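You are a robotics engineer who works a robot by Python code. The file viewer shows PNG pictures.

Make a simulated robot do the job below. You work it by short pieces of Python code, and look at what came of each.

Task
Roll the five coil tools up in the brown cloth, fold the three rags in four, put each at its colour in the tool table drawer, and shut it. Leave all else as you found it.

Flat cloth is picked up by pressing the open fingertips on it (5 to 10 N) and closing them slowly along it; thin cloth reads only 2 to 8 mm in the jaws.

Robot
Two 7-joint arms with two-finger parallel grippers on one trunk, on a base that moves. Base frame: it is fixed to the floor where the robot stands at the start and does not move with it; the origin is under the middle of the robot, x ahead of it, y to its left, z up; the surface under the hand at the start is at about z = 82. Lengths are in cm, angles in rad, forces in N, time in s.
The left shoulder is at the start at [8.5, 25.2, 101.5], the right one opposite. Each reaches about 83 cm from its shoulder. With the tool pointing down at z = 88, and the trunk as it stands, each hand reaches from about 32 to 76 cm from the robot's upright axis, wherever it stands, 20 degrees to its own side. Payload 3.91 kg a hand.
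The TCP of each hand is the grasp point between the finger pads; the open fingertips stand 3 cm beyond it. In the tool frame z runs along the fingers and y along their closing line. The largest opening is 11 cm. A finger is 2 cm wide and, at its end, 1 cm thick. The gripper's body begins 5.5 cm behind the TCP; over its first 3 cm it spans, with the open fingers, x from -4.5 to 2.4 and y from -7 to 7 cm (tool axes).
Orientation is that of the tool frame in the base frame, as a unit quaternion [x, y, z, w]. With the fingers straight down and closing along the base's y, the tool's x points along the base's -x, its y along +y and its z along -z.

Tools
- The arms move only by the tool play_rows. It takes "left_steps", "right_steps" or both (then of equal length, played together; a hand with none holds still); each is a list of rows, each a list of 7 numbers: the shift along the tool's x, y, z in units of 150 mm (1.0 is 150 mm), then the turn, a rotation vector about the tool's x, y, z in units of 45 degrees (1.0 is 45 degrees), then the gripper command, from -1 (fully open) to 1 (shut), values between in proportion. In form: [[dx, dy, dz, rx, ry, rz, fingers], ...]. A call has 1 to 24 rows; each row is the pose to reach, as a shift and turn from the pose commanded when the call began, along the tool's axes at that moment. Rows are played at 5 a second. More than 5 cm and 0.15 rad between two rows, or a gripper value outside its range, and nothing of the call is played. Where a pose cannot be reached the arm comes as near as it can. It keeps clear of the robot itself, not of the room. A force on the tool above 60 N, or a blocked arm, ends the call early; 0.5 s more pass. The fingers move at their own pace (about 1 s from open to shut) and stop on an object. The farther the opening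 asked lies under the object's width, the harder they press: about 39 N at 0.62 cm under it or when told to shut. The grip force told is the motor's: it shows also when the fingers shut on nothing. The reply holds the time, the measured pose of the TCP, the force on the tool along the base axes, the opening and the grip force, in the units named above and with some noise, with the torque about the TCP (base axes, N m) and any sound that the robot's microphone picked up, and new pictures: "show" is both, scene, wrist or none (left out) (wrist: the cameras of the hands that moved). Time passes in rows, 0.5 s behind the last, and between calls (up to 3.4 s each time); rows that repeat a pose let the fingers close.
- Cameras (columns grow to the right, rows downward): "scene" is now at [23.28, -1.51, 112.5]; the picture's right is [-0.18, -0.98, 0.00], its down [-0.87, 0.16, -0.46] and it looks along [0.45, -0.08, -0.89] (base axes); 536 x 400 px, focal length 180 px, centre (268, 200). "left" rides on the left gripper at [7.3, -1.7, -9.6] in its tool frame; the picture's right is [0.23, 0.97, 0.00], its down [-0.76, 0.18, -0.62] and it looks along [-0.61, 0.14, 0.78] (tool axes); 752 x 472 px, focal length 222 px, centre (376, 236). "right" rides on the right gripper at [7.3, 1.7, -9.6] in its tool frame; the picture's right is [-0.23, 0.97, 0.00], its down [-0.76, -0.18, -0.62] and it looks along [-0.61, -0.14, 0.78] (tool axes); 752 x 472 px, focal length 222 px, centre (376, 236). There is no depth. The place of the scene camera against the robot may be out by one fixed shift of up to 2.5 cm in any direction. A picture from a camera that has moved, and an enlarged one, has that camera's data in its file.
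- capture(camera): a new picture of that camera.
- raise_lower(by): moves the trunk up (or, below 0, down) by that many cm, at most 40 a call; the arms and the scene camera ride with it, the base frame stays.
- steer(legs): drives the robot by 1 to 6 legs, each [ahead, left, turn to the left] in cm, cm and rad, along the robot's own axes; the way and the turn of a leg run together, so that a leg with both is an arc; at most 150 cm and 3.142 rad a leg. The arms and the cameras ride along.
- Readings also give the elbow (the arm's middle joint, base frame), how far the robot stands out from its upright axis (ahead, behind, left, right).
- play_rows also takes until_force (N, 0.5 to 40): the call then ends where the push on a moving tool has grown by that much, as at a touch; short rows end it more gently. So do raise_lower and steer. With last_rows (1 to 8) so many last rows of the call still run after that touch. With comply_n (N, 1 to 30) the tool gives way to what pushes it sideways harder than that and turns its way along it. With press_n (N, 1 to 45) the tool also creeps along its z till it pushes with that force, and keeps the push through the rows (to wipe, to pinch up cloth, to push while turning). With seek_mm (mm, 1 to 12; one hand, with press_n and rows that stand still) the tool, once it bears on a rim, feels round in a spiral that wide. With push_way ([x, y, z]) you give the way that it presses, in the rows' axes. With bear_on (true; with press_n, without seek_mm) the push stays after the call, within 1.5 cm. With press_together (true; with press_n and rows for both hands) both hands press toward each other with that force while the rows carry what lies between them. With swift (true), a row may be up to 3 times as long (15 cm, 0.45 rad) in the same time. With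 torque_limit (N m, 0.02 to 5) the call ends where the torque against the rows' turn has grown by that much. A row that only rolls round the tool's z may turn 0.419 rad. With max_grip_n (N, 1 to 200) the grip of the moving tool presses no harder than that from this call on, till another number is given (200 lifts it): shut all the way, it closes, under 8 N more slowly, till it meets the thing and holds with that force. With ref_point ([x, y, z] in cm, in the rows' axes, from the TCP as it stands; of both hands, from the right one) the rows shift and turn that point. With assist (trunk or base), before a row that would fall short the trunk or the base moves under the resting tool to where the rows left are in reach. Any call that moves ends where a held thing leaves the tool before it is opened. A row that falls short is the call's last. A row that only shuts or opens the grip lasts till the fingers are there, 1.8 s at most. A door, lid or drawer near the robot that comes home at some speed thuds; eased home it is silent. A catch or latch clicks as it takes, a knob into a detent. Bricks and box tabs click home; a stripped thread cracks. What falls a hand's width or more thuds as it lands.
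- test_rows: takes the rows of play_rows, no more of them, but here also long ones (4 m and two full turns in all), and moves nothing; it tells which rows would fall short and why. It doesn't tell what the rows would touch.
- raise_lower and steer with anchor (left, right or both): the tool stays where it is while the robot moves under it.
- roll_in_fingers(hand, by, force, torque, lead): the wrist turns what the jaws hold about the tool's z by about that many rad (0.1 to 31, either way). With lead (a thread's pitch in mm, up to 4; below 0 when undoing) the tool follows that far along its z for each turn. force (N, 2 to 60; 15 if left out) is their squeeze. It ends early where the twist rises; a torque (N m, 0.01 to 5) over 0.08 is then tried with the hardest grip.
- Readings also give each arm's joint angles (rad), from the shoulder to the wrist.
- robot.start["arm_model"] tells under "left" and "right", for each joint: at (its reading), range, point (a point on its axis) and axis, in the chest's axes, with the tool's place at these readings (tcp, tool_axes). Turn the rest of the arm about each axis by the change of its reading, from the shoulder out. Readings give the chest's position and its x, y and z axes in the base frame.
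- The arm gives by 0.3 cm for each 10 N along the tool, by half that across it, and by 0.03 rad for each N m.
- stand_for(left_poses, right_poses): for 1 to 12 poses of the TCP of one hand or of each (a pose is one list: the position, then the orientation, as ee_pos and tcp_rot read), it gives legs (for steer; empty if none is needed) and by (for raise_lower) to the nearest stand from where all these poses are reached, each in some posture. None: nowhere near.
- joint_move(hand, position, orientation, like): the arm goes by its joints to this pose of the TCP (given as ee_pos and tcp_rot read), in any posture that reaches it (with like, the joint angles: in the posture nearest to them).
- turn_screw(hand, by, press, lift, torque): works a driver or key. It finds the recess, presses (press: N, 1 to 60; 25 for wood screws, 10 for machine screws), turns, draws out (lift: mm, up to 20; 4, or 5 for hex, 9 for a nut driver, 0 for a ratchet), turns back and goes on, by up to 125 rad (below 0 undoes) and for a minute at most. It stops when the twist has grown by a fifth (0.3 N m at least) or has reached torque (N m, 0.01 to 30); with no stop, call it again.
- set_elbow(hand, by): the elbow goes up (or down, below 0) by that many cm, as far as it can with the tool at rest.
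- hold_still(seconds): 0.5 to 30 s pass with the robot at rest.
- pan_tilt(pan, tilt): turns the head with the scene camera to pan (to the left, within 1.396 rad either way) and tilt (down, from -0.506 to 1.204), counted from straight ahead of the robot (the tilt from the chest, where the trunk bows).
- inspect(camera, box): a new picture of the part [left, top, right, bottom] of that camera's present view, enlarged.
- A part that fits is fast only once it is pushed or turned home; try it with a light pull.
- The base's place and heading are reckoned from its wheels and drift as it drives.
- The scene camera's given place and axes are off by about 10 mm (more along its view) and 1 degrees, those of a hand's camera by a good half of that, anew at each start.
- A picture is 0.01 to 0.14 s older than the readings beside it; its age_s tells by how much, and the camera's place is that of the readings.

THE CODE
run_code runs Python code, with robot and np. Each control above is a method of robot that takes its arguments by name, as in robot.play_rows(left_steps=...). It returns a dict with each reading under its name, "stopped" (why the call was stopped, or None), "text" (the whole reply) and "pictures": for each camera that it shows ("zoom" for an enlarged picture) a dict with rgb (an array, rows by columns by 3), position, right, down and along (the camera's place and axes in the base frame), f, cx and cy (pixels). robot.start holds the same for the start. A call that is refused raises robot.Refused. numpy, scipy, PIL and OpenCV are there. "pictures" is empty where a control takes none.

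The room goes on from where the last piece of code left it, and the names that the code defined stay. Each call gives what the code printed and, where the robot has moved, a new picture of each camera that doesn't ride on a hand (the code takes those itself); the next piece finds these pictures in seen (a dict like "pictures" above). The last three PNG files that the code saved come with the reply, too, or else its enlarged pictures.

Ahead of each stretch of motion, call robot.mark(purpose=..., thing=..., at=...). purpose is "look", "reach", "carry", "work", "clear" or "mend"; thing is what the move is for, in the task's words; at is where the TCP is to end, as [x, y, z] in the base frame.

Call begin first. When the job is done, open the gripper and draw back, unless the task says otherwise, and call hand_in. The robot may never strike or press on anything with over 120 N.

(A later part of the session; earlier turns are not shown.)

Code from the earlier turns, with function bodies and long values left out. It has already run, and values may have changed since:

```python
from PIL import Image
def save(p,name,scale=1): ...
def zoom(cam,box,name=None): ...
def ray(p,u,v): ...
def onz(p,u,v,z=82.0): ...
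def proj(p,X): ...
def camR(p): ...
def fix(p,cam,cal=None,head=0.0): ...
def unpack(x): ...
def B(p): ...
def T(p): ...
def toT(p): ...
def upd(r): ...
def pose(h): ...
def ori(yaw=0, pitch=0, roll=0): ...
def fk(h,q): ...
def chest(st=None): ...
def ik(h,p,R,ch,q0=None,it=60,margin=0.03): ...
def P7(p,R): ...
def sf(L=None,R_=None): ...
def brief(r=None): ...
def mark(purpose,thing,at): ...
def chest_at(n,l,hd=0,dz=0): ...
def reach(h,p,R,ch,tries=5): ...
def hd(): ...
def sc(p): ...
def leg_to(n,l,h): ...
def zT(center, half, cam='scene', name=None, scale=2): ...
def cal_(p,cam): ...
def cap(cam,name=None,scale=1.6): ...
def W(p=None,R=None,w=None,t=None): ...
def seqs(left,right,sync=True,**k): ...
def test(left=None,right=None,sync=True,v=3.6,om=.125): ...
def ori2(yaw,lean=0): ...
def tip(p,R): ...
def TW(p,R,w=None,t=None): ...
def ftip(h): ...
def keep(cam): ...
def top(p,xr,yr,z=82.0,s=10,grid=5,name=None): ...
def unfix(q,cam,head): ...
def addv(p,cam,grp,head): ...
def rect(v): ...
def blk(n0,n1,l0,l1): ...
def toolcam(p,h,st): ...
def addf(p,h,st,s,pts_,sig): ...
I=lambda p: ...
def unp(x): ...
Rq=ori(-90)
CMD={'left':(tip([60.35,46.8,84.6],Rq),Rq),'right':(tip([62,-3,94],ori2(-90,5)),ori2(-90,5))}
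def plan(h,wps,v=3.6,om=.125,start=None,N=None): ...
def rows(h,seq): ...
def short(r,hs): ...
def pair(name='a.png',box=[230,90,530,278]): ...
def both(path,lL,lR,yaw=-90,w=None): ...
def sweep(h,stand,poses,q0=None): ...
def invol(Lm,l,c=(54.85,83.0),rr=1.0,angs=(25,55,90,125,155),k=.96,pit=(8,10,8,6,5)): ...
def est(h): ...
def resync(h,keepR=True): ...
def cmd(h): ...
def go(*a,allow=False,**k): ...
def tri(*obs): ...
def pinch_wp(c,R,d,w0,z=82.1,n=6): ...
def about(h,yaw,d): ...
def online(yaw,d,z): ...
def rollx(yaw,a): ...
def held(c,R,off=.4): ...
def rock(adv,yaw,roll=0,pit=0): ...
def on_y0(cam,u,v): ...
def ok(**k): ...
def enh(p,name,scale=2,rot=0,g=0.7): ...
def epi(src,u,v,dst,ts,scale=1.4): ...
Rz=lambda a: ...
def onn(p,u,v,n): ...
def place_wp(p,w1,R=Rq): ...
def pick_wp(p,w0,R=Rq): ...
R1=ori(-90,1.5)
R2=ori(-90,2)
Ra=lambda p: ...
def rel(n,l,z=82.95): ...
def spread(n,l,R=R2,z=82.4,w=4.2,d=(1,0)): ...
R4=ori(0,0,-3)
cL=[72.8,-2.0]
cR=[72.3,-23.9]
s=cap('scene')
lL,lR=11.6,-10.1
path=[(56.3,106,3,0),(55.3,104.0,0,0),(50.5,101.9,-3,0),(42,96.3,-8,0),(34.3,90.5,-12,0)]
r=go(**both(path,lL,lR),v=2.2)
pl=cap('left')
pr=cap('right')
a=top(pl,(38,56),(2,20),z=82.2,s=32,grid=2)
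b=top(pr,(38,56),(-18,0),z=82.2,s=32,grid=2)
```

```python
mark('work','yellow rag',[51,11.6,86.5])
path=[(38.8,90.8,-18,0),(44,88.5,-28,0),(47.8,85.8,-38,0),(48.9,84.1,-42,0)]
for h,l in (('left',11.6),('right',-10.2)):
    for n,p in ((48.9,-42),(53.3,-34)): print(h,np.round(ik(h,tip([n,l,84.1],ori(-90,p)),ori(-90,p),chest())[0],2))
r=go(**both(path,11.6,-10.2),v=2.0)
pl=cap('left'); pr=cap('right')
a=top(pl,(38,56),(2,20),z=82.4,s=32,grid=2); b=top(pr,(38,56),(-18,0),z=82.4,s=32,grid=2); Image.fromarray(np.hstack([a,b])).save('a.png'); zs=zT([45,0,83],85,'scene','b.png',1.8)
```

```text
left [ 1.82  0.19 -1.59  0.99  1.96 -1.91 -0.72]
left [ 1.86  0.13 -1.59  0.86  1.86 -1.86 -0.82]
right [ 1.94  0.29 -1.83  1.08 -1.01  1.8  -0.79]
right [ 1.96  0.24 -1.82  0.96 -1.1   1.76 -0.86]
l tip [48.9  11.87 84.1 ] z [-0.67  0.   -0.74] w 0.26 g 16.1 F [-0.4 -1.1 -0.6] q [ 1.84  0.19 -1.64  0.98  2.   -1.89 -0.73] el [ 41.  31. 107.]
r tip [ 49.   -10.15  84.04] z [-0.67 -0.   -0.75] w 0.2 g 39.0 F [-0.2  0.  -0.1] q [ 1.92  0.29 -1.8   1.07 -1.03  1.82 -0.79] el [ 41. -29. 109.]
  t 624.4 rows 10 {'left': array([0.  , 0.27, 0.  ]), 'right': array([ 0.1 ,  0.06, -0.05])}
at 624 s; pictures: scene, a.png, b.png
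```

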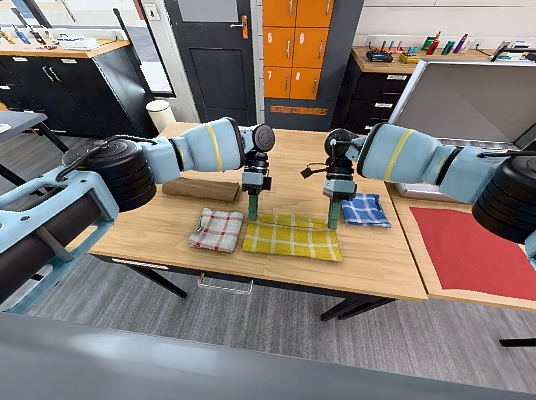

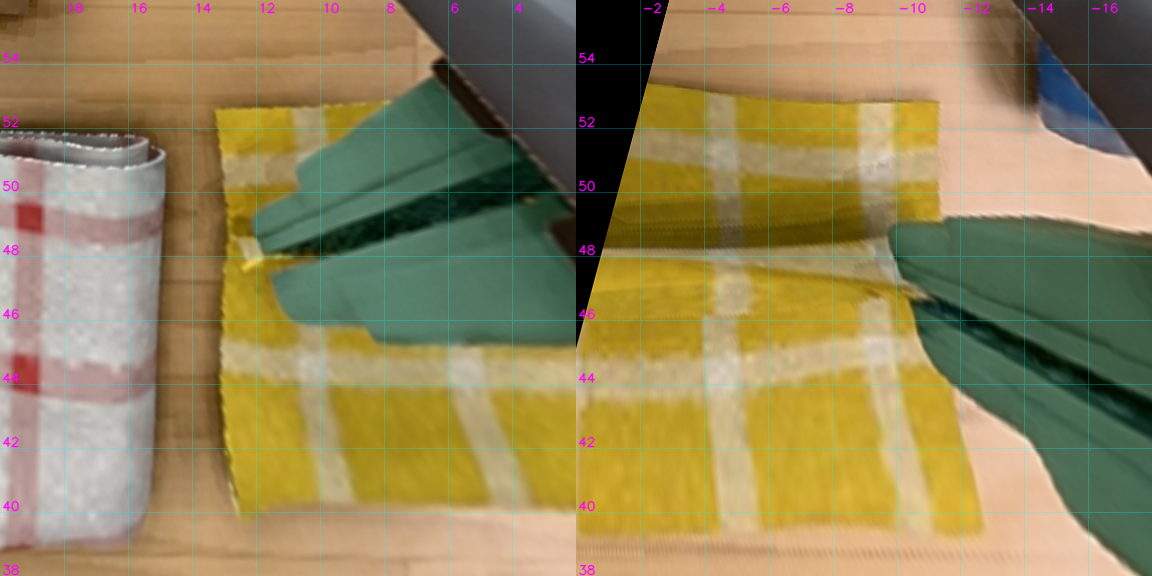

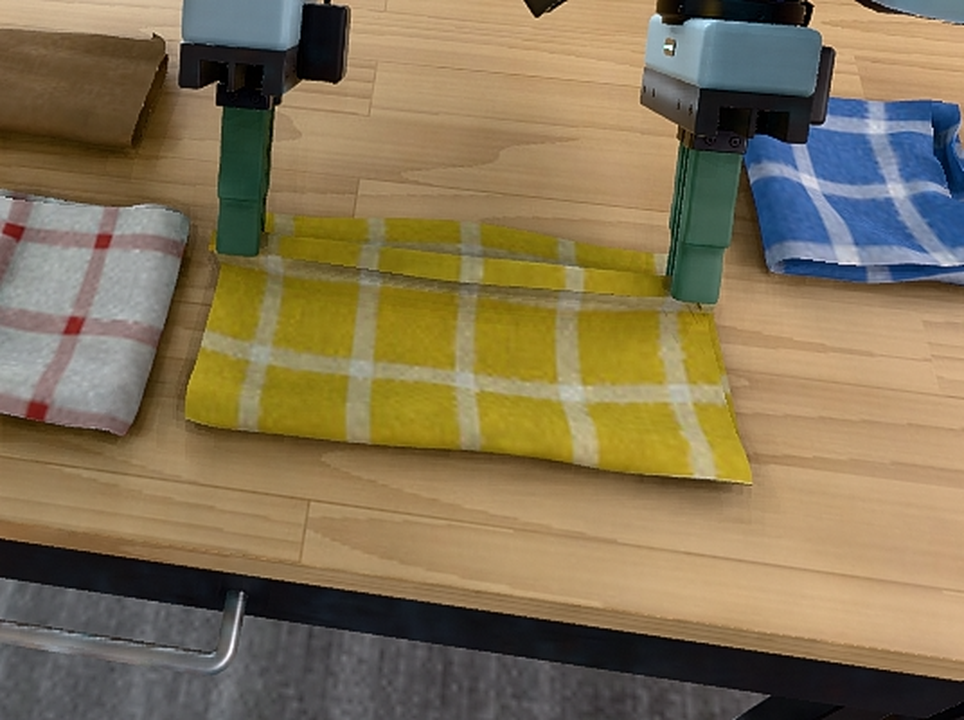

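```python
print(ftip('left'), ftip('right'))
p=cap('scene','s.png')
```

```text
[48.9  11.87 84.1 ] [ 49.   -10.15  84.04]
at 624 s; pictures: s.png
```

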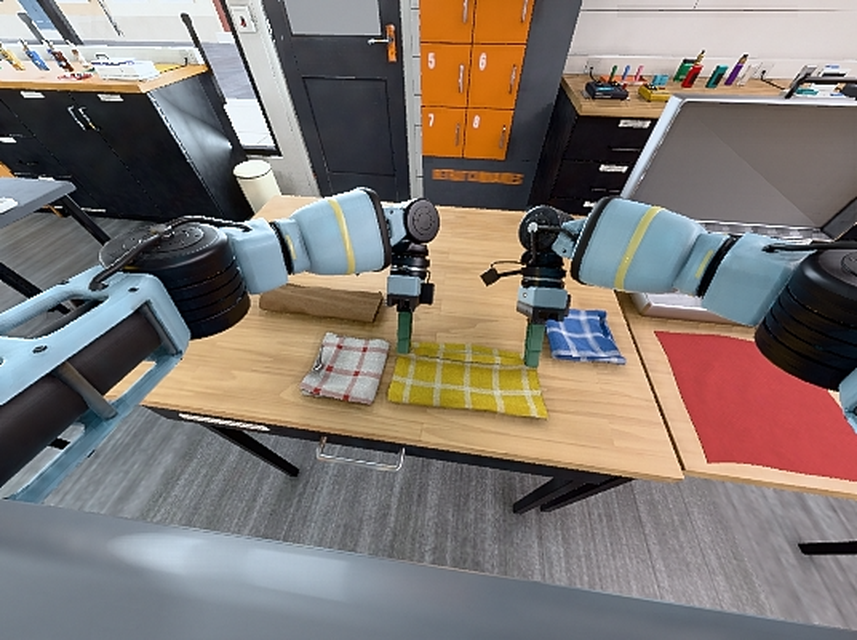

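```python
mark('clear','yellow rag',[53.5,11.9,92])
path=[(48.95,84.1,-42,1.8,4),(53.4,84.1,-34,1.8,None),(54.5,86.5,-24,1.8,None),(53.5,90,-10,1.8,None)]
k=both(path,11.9,-10.15)
test(**k)
r=go(**k)
p=zT([47,1,82],70,'scene','a.png',2)
top(p,(35,60),(-18,20),82.4,s=22,name='b.png')
```

```text
9 rows: every row is in reach
l tip [53.51 12.01 89.98] z [-0.17  0.   -0.99] w 1.75 g 0.2 F [-0.3  0.3  0.3] q [ 2.05  0.38 -1.63  1.46  1.74 -1.59 -0.5 ] el [ 40.  38. 113.]
r tip [ 53.27 -10.24  90.  ] z [-0.17  0.   -0.99] w 1.72 g 0.0 F [ 0.3  0.1 -0.8] q [ 2.17  0.48 -1.8   1.53 -1.3   1.49 -0.55] el [ 39. -35. 117.]
  t 627.4 rows 9 {'left': array([-0.  ,  0.11, -0.01]), 'right': array([-0.23, -0.1 ,  0.01])}
at 627 s; pictures: scene, a.png, b.png
```

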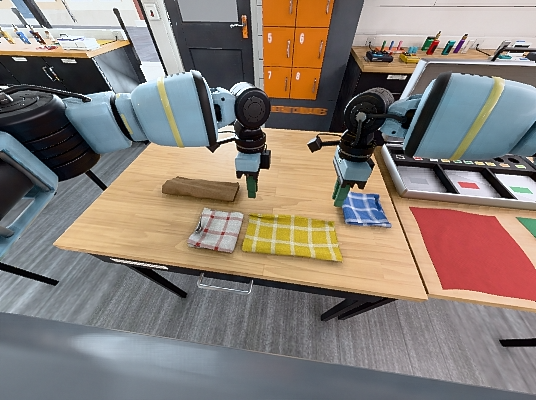

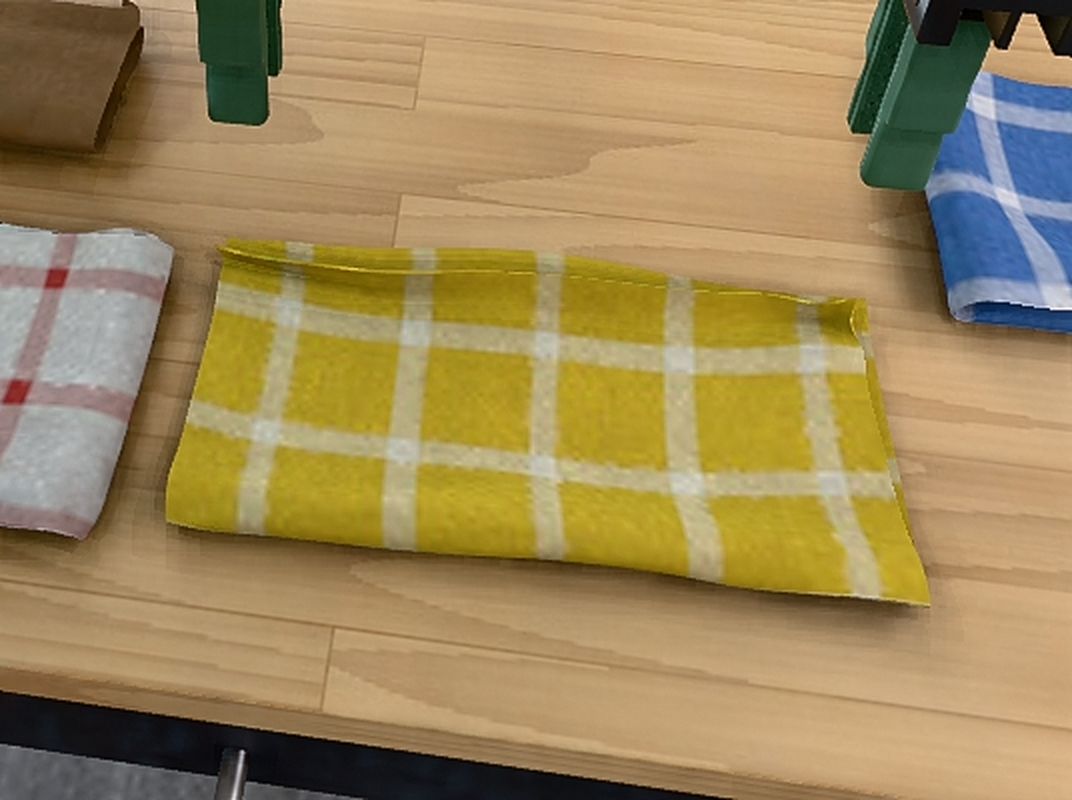

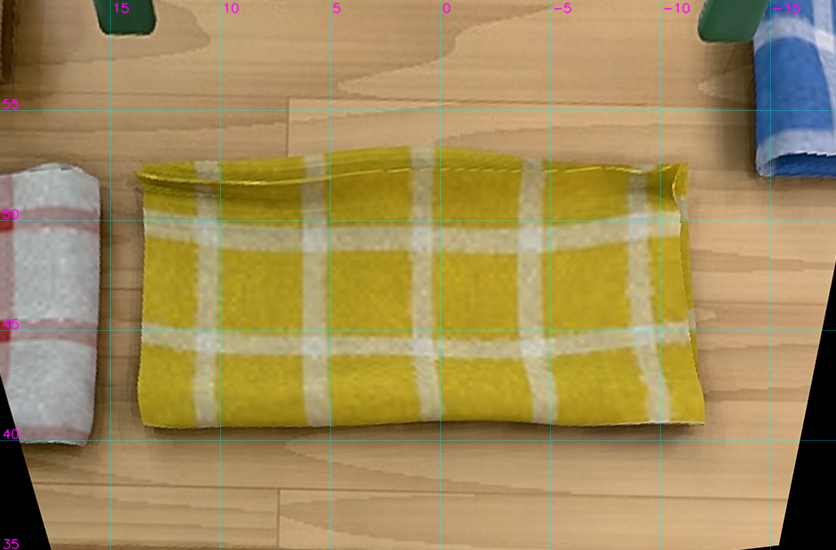

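```python
pl=zT([49,6,82.5],170,'left','a.png',1.4)
pr=zT([49,-6,82.5],170,'right','b.png',1.4)
```

```text
at 627 s; pictures: a.png, b.png
```

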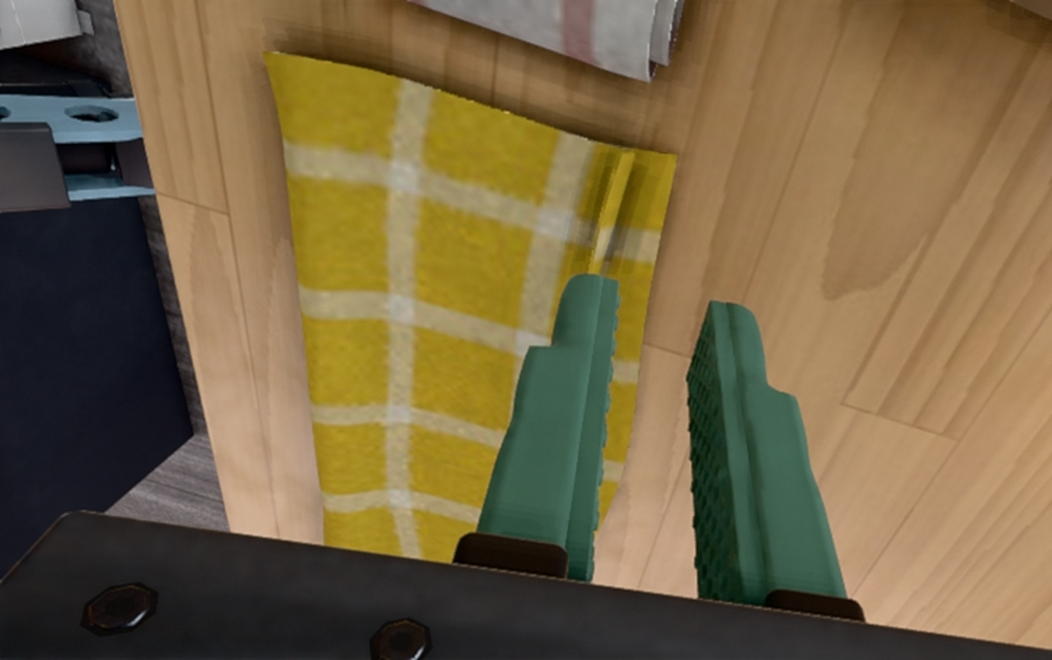

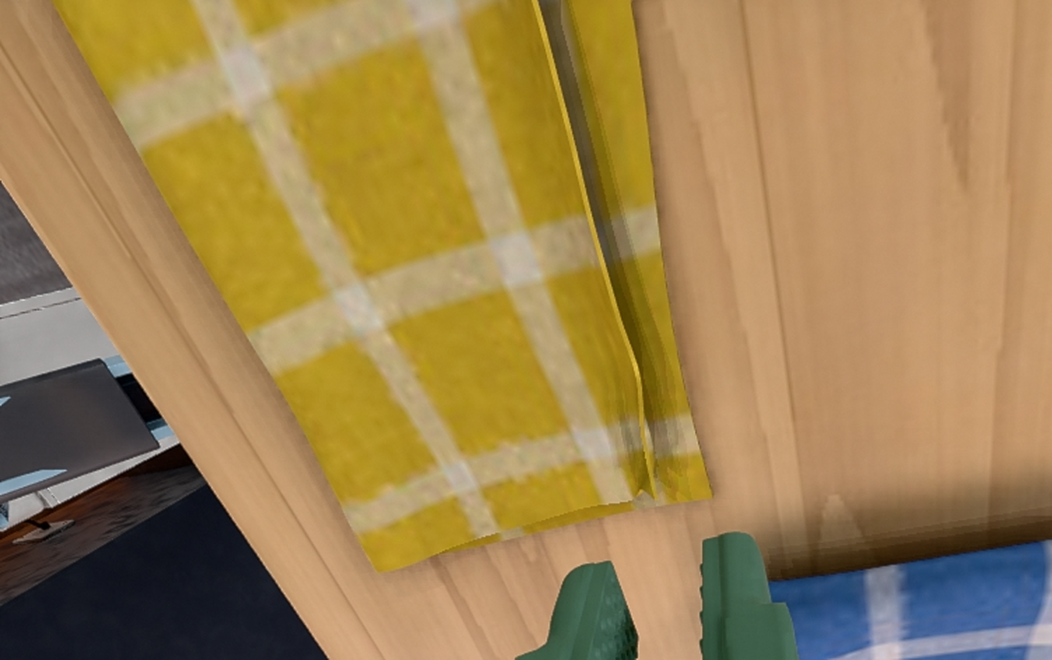

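```python
print(pl['rgb'].shape, pr['rgb'].shape)
for nm,p_,pts in (('L',pl,[(676,155),(632,153),(615,150),(268,52),(560,135)]),('R',pr,[(710,497),(655,497),(640,492),(380,572),(590,240),(545,20)])):
    for u,v in pts:
        print(nm,(u,v),np.round(onz(p_,u/1.4,v/1.4,82.3),1),np.round(onz(p_,u/1.4,v/1.4,83.9),1))
```

```text
(472, 752, 3) (472, 752, 3)
L (676, 155) [52.7 13.2 82.3] [52.8 13.7 83.9]
L (632, 153) [51.4 12.9 82.3] [51.6 13.4 83.9]
L (615, 150) [50.9 12.8 82.3] [51.2 13.4 83.9]
L (268, 52) [40.4 12.7 82.3] [41.5 13.3 83.9]
L (560, 135) [49.2 12.8 82.3] [49.6 13.3 83.9]
R (710, 497) [ 52.8 -11.5  82.3] [ 53.2 -10.8  83.9]
R (655, 497) [ 51.1 -11.2  82.3] [ 51.7 -10.6  83.9]
R (640, 492) [ 50.7 -11.   82.3] [ 51.3 -10.4  83.9]
R (380, 572) [ 40.1 -12.4  82.3] [ 41.6 -11.6  83.9]
R (590, 240) [51.3 -4.4 82.3] [51.9 -4.3 83.9]
R (545, 20) [51.7 -0.5 82.3] [52.2 -0.7 83.9]
at 627 s; pictures: none, as the robot has not moved
```

```python
mark('work','yellow rag',[48.9,10.6,85.4])
r=go(left=[TW([49.6,10.8,86.5],R2,0.4),TW([48.9,10.6,83.0],R2,0.4,t=2)],right=[TW([49.6,-9.2,86.5],R2,0.4),TW([48.9,-9.0,83.0],R2,0.4,t=2)],quiet=True)
r=go(left=spread(48.9,10.6),right=spread(48.9,-9.0),press_n=3)
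pl=zT([49,6,82.5],170,'left','a.png',1.2)
pr=zT([49,-6,82.5],170,'right','b.png',1.2)
p=zT([47,1,82],70,'scene','c.png',2)
```

```text
l tip [50.49 10.51 82.39] z [ 0.03  0.   -1.  ] w 4.27 g 0.2 F [-0.9 -0.4  2.5] q [ 1.96  0.42 -1.74  1.72  1.44 -1.38 -0.26] el [ 39.  39. 110.]
r tip [50.63 -9.17 82.33] z [ 0.03 -0.   -1.  ] w 4.19 g 0.0 F [-0.6 -0.4  2.4] q [ 2.08  0.51 -1.9   1.78 -1.63  1.25 -0.29] el [ 39. -36. 114.]
  t 631.1 rows 10 {'left': array([-0.29, -0.1 , -0.06]), 'right': array([-0.15, -0.17, -0.12])}
at 631 s; pictures: scene, a.png, b.png, c.png
```

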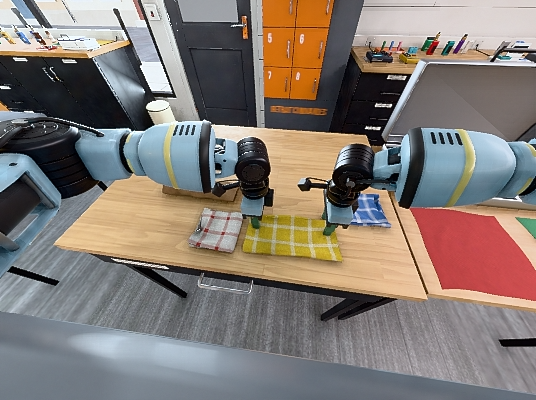

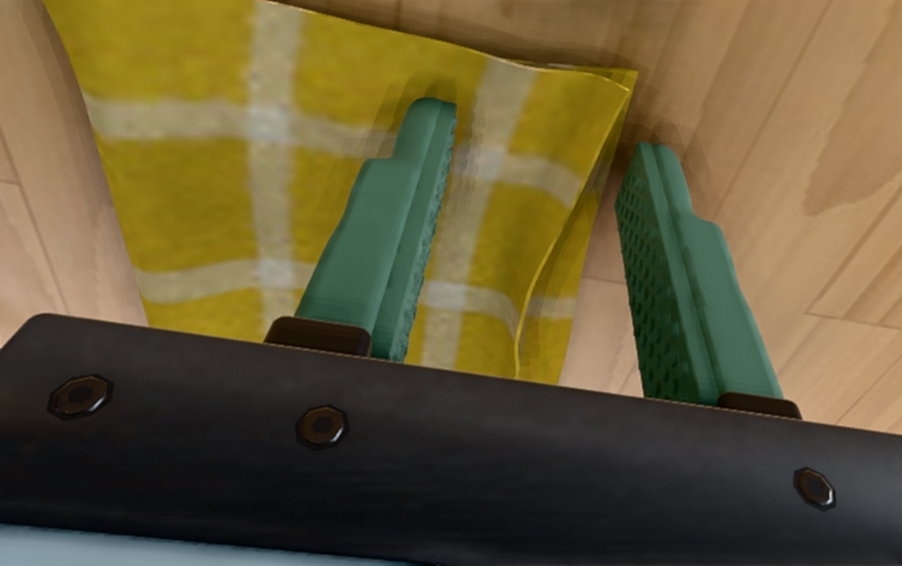

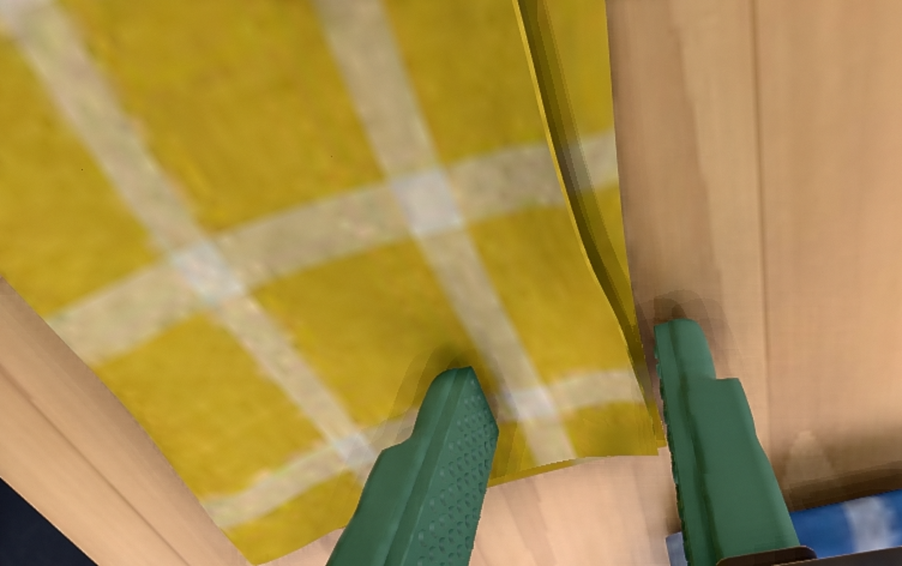

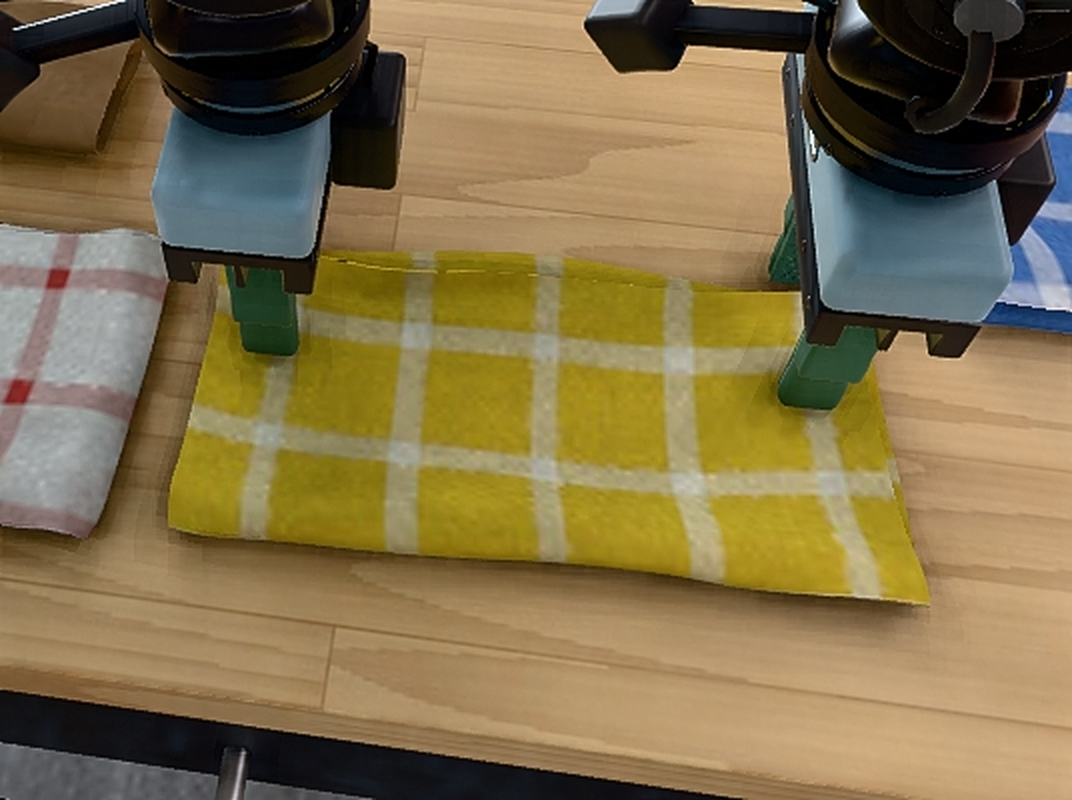

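```python
mark('work','yellow rag',[49.1,1.0,85.4])
L=[TW([50.5,10.8,85.0],R2,4.2,t=2),TW([47,22,92],ori(-70,0),4.2),TW([42,32,95],ori(-50,0),4.2)]
Rr=[TW([50.6,-9.0,85.0],R2,4.2,t=2),TW([49.6,-3,86.5],R2,1.5,t=4),TW([49.1,1.0,84.8],R2,0.4,t=3),TW([49.1,1.0,83.0],R2,0.4,t=2)]
r=go(left=L,right=Rr,sync=False,quiet=True)
r=go(right=spread(49.1,1.0,w=4.4),press_n=3)
pr=zT([49,4,82.5],200,'right','b.png',1.2)
p=zT([47,1,82],70,'scene','c.png',2)
```

```text
r tip [51.07  0.87 82.25] z [ 0.03 -0.   -1.  ] w 4.42 g 0.2 F [-0.5 -0.   2.8] q [ 2.05  0.23 -1.86  1.59 -1.61  1.28 -0.2 ] el [ 41. -27. 113.]
  t 636.4 rows 10 {'right': array([-0.03, -0.13, -0.2 ])}
at 636 s; pictures: scene, b.png, c.png
```

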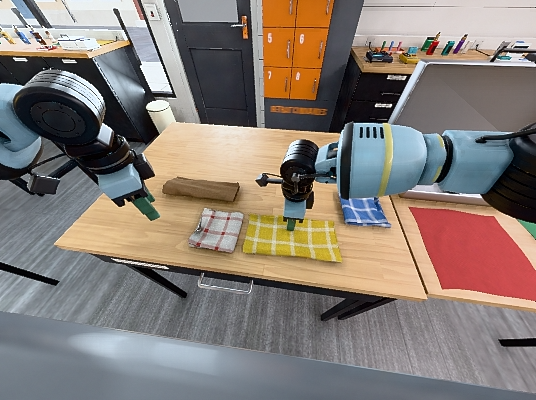

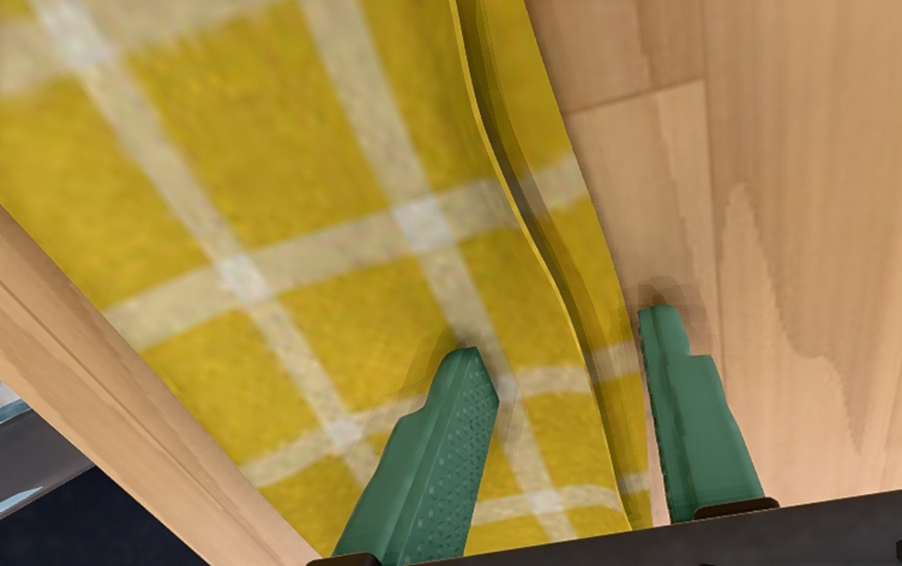

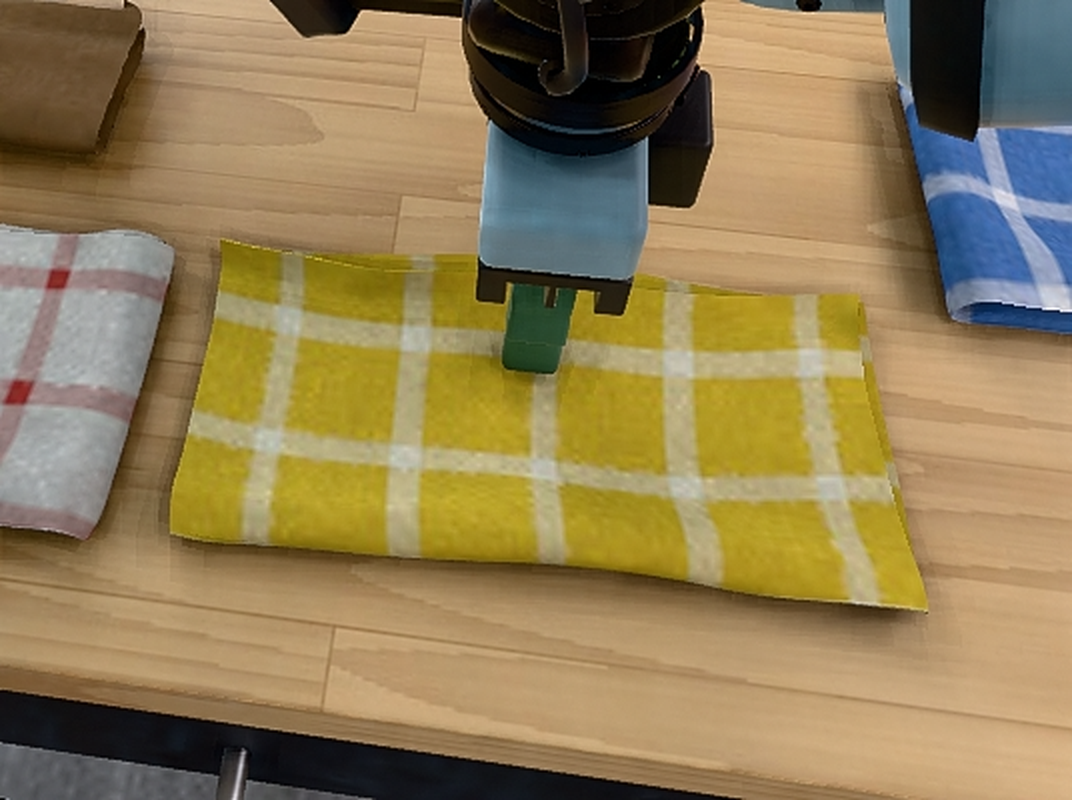

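```python
mark('reach','yellow rag',[47,11.3,88])
Rr=[TW([51.0,1.2,85.0],R2,4.4,t=2),TW([48.5,7,87.5],ori(-45,1,-1.5),3.7),TW([47,11.3,85.5],R4,3.7)]
test(right=Rr)
r=go(right=Rr)
pr=cap('right')
top(pr,(37,57),(-14,20),82.3,s=26,name='a.png')
p=zT([47,1,82],70,'scene')
top(p,(37,57),(-14,20),82.3,s=26,name='b.png')
```

```text
16 rows: every row is in reach
r tip [47.04 11.27 85.51] z [ 0.01 -0.05 -1.  ] w 3.73 g 0.0 F [-0.4 -0.3 -0.4] q [ 2.05 -0.06 -1.77  1.42 -1.55  1.43 -1.66] el [ 41. -18. 113.]
  t 640.1 rows 16 {'right': array([ 0.02, -0.03,  0.01])}
at 640 s; pictures: scene, a.png, b.png
```

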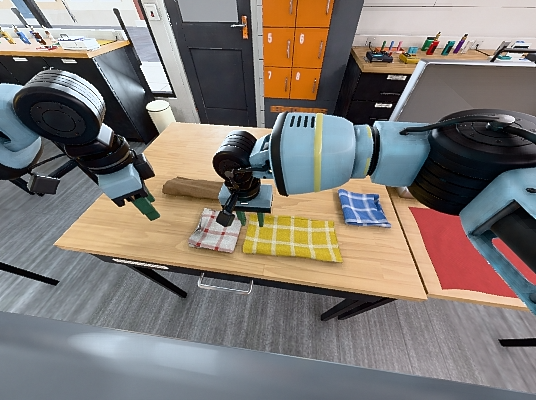

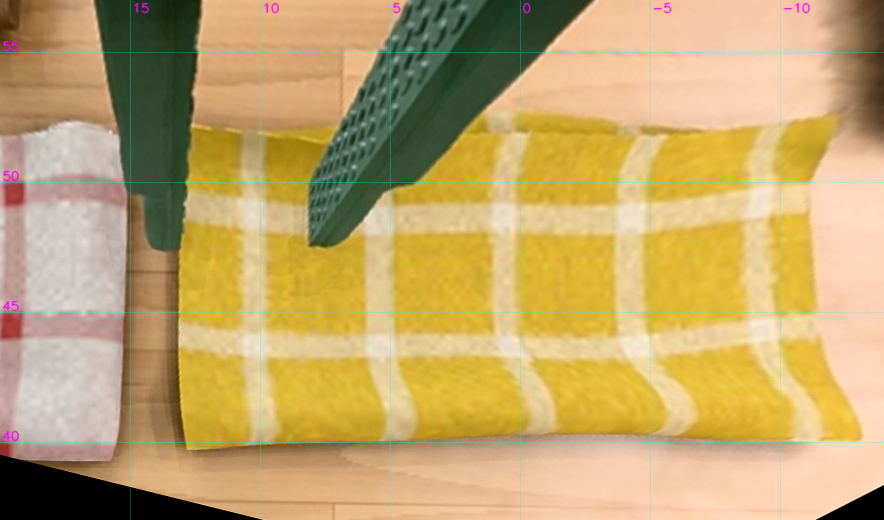

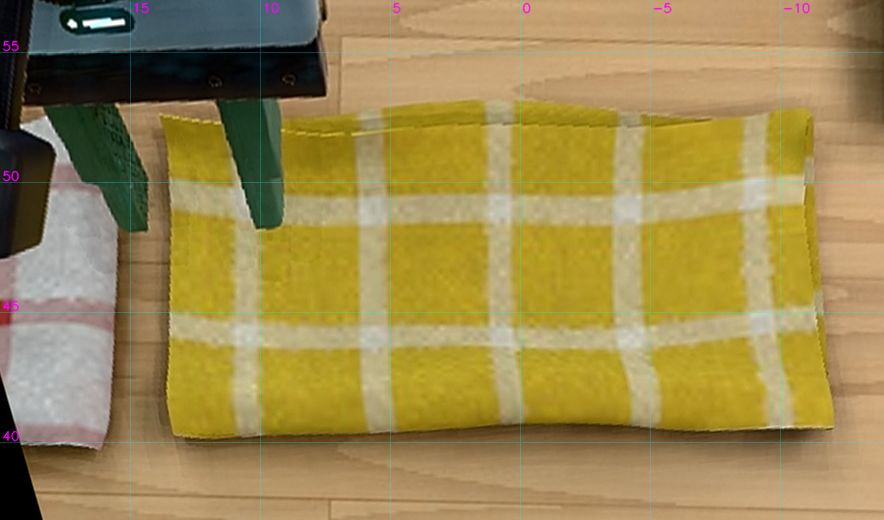

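```python
mark('work','yellow rag',[47,9.8,85.3])
r=go(right=[TW([47,11.5,83.0],R4,3.7,t=2)],quiet=True)
r=go(right=pinch_wp([47,11.5],R4,(0,-1),3.7,z=82.25),press_n=7)
pr=zT([46,10,83],170,'right','a.png',1.3)
p=zT([47,3,82],70,'scene','b.png',2)
```

```text
r tip [47.1  10.07 82.16] z [ 0.01 -0.04 -1.  ] w 0.71 g 24.3 F [-1.7  2.6  8.3] q [ 2.02 -0.04 -1.83  1.44 -1.57  1.36 -1.66] el [ 42. -18. 112.]
  t 643.3 rows 11 {'right': array([ 0.07,  0.25, -0.09])}
at 643 s; pictures: scene, a.png, b.png
```

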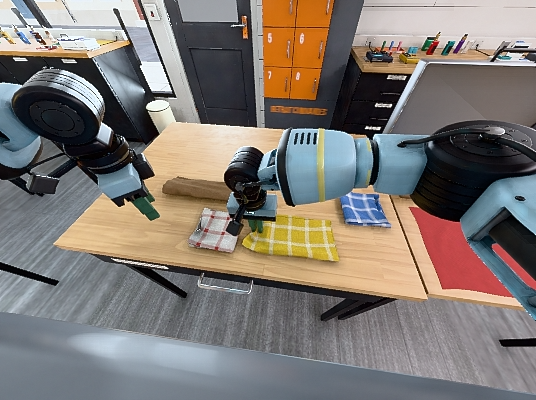

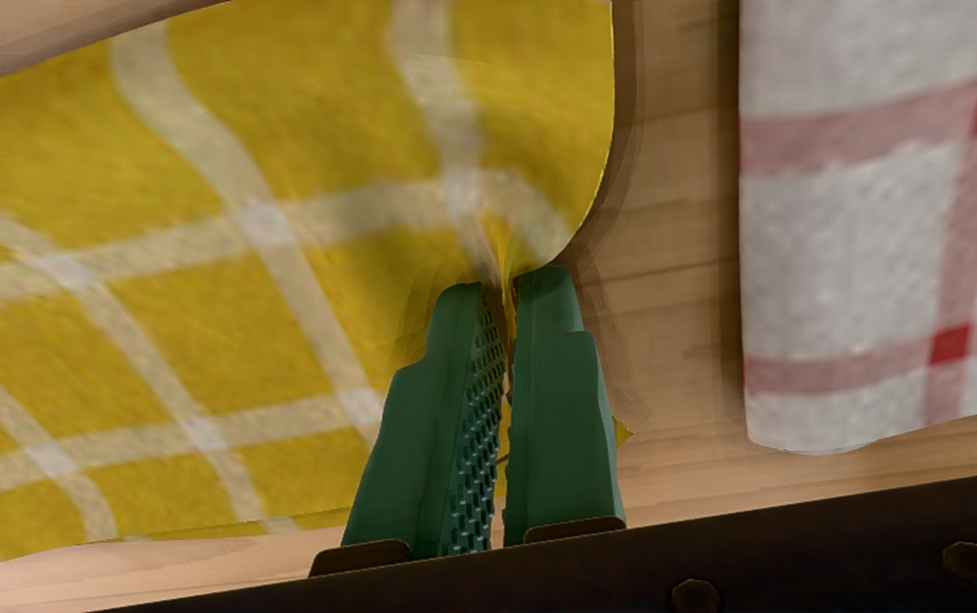

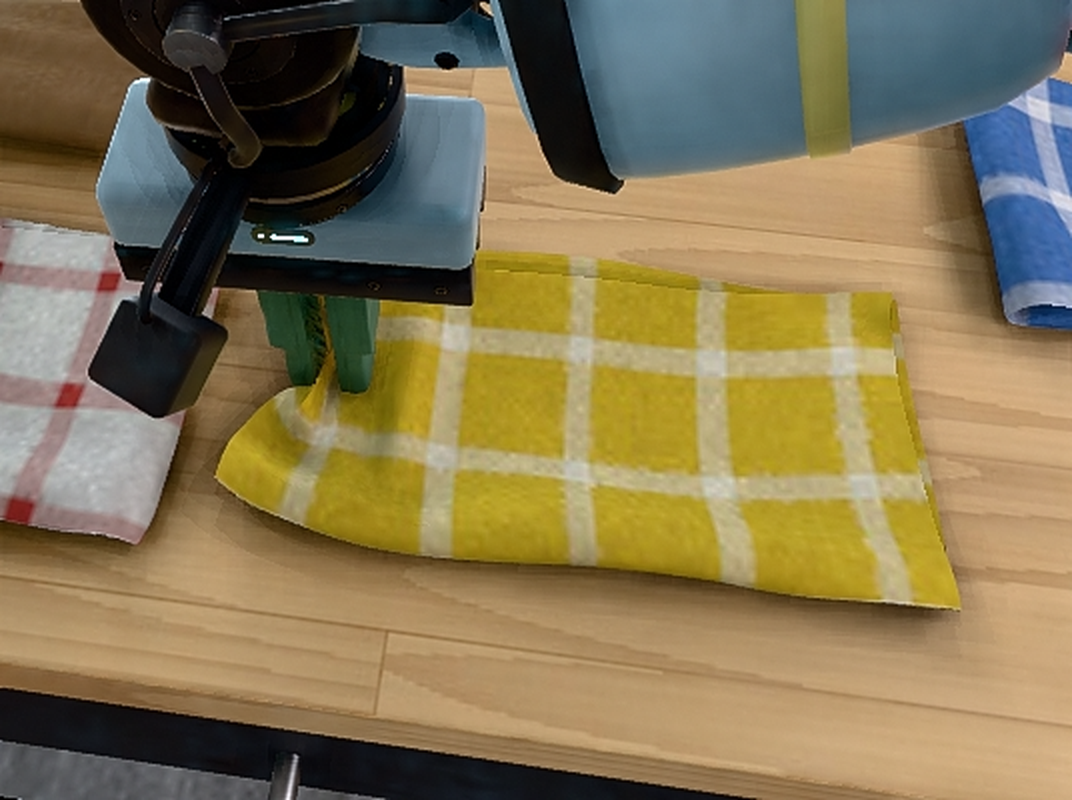

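```python
l0=9.9
Rr=[TW([47,l0-.7,85],ori(0,0,-1),0,t=4),TW([47,l0-2.9,87.6],ori(0,0,5),0),TW([47,l0-7.9,90],ori(0,0,22),0)]
mark('work','yellow rag',[47,-7.5,87])
r=go(right=Rr,v=2.5)
pr=zT([46,2,86],220,'right','a.png',1.3)
p=zT([47,1,84],70,'scene','b.png',2)
pl=zT([47,3,85],90,'left','c.png',1.3)
```

```text
r tip [46.99  2.13 90.18] z [ 0.    0.37 -0.93] w 0.67 g 24.2 F [1.2 0.3 0.2] q [ 2.02  0.5  -1.63  1.89 -1.54  1.14 -1.76] el [ 39. -36. 113.]
  t 645.4 rows 8 {'right': array([-0.01,  0.16,  0.19])}
at 646 s; pictures: scene, a.png, b.png, c.png
```

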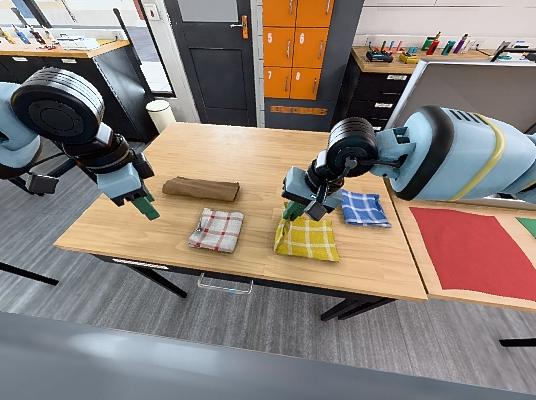

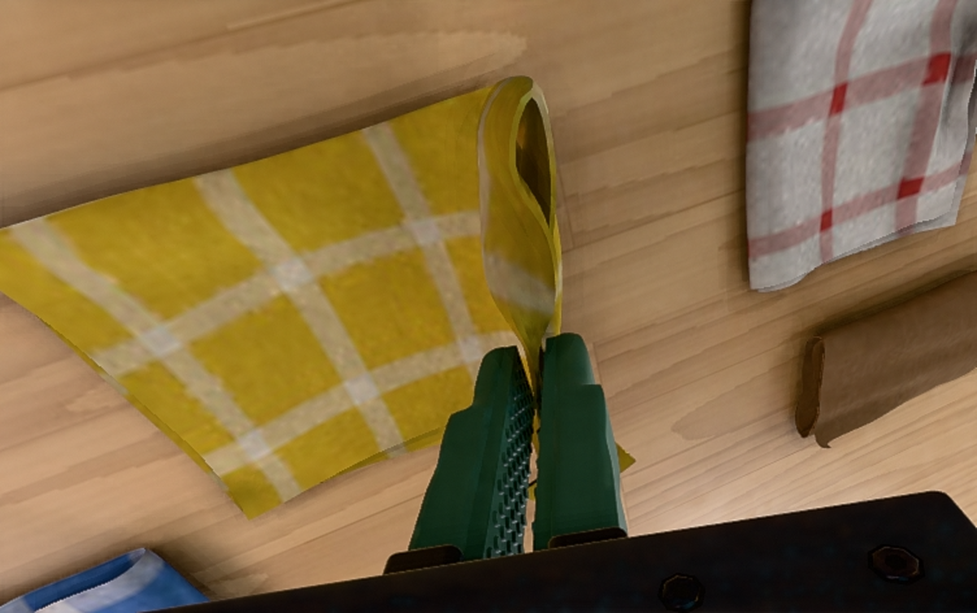

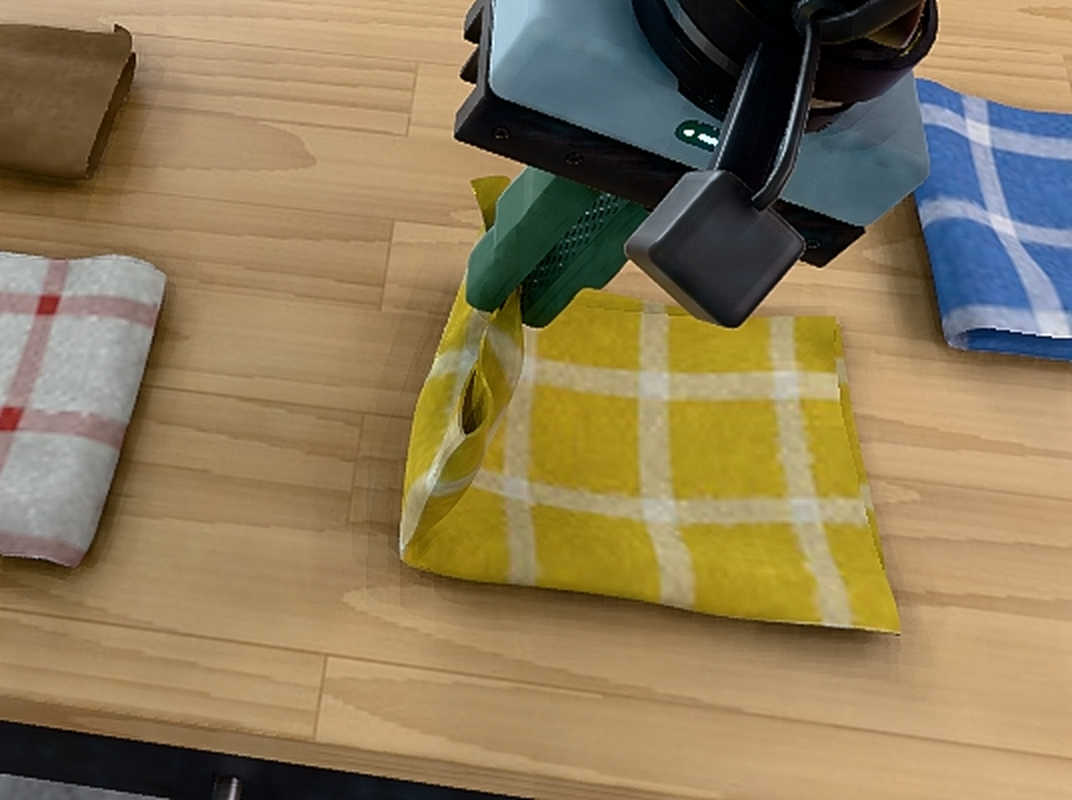

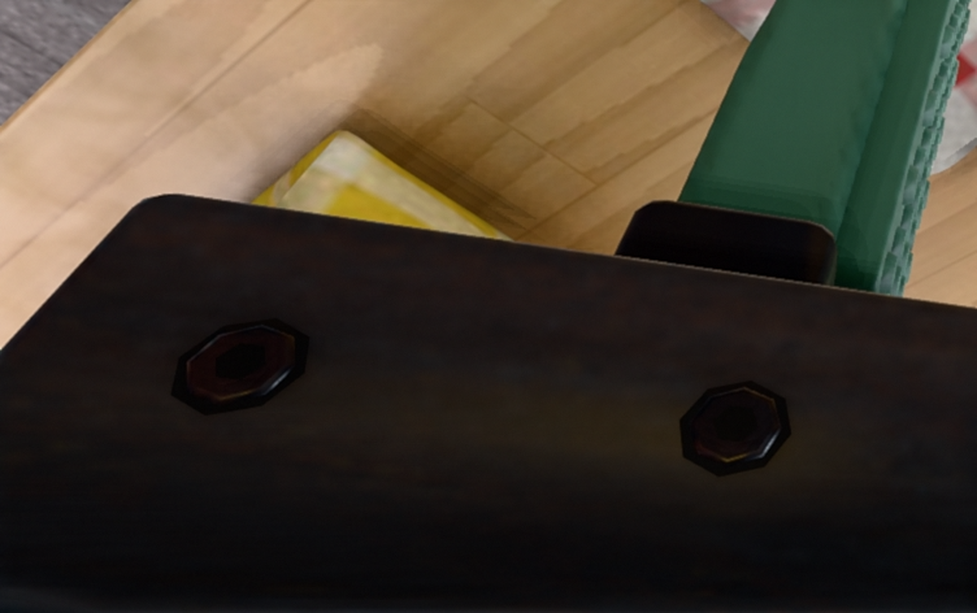

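```python
Rr=[TW([47,l0-12.9,89.3],ori(0,0,41),0),TW([47,l0-16,87],ori(0,0,48),0),TW([47,-8.0,84.8],ori(0,0,48),0)]
r=go(right=Rr,v=2.5)
pr=zT([46,-5,84],220,'right','a.png',1.3)
p=zT([47,-4,84],60,'scene','b.png',2)
```

```text
r tip [46.98 -7.87 84.71] z [-0.01  0.74 -0.67] w 0.33 g 9.7 F [ 0.5 -0.1  1.4] q [ 1.65  0.96 -1.5   1.94 -1.26  0.78 -2.44] el [ 28. -48. 105.]
  t 647.3 rows 6 {'right': array([-0.  ,  0.14, -0.08])}
at 647 s; pictures: scene, a.png, b.png
```

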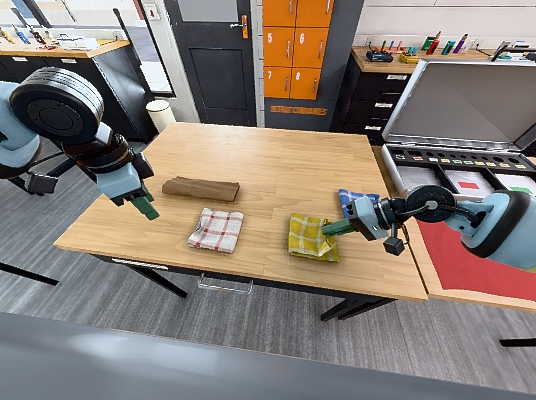

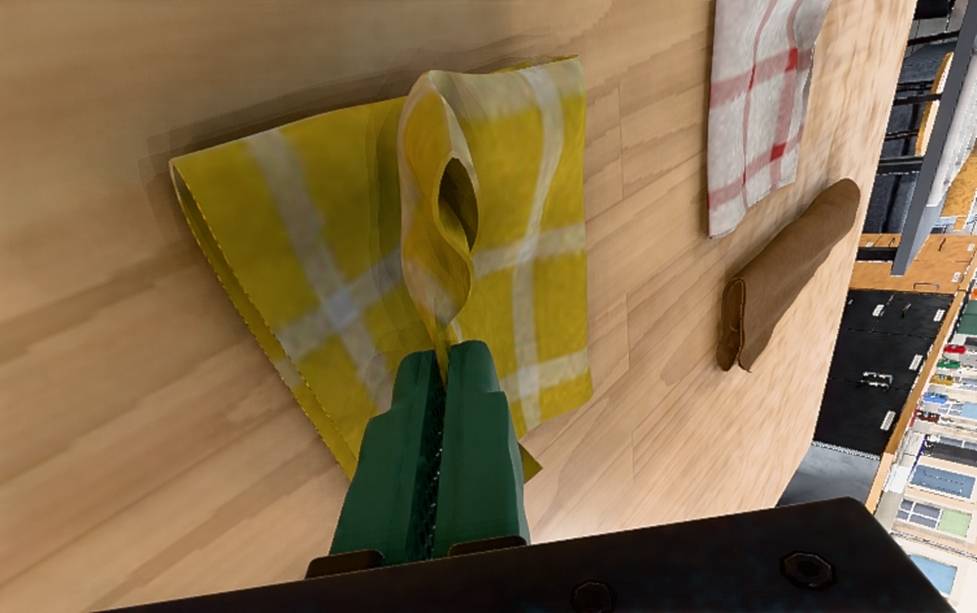

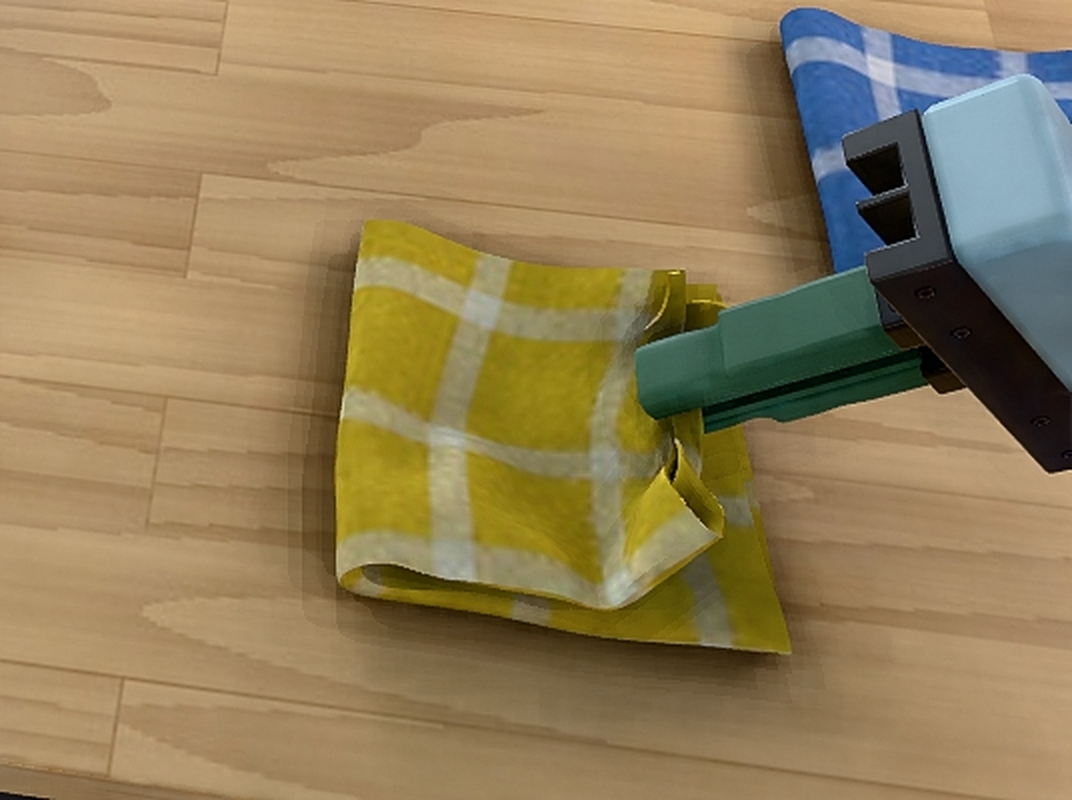

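```python
mark('clear','yellow rag',[46,-12,93])
Rr=[TW([47,-8.0,84.8],ori(0,0,48),1.8,t=4),TW([47,-12.8,84.7],ori(0,0,46),1.8),TW([46.5,-14,87.5],ori(0,0,30),1.8),TW([46.5,-11,90],ori(0,0,8),1.2)]
r=go(right=Rr,v=2.8)
pr=zT([46,-5,83],200,'right','a.png',1.3)
p=zT([47,-4,84],60,'scene','b.png',2)
top(pr,(36,57),(-17,6),83,s=30,name='c.png')
```

```text
r tip [ 46.57 -11.21  90.2 ] z [-0.    0.13 -0.99] w 1.2 g 0.0 F [0.2 0.4 0.3] q [ 2.05  0.74 -1.63  2.02 -1.55  1.4  -1.85] el [ 35. -43. 114.]
  t 650.0 rows 11 {'right': array([ 0.07, -0.17,  0.21])}
at 650 s; pictures: scene, a.png, b.png, c.png
```

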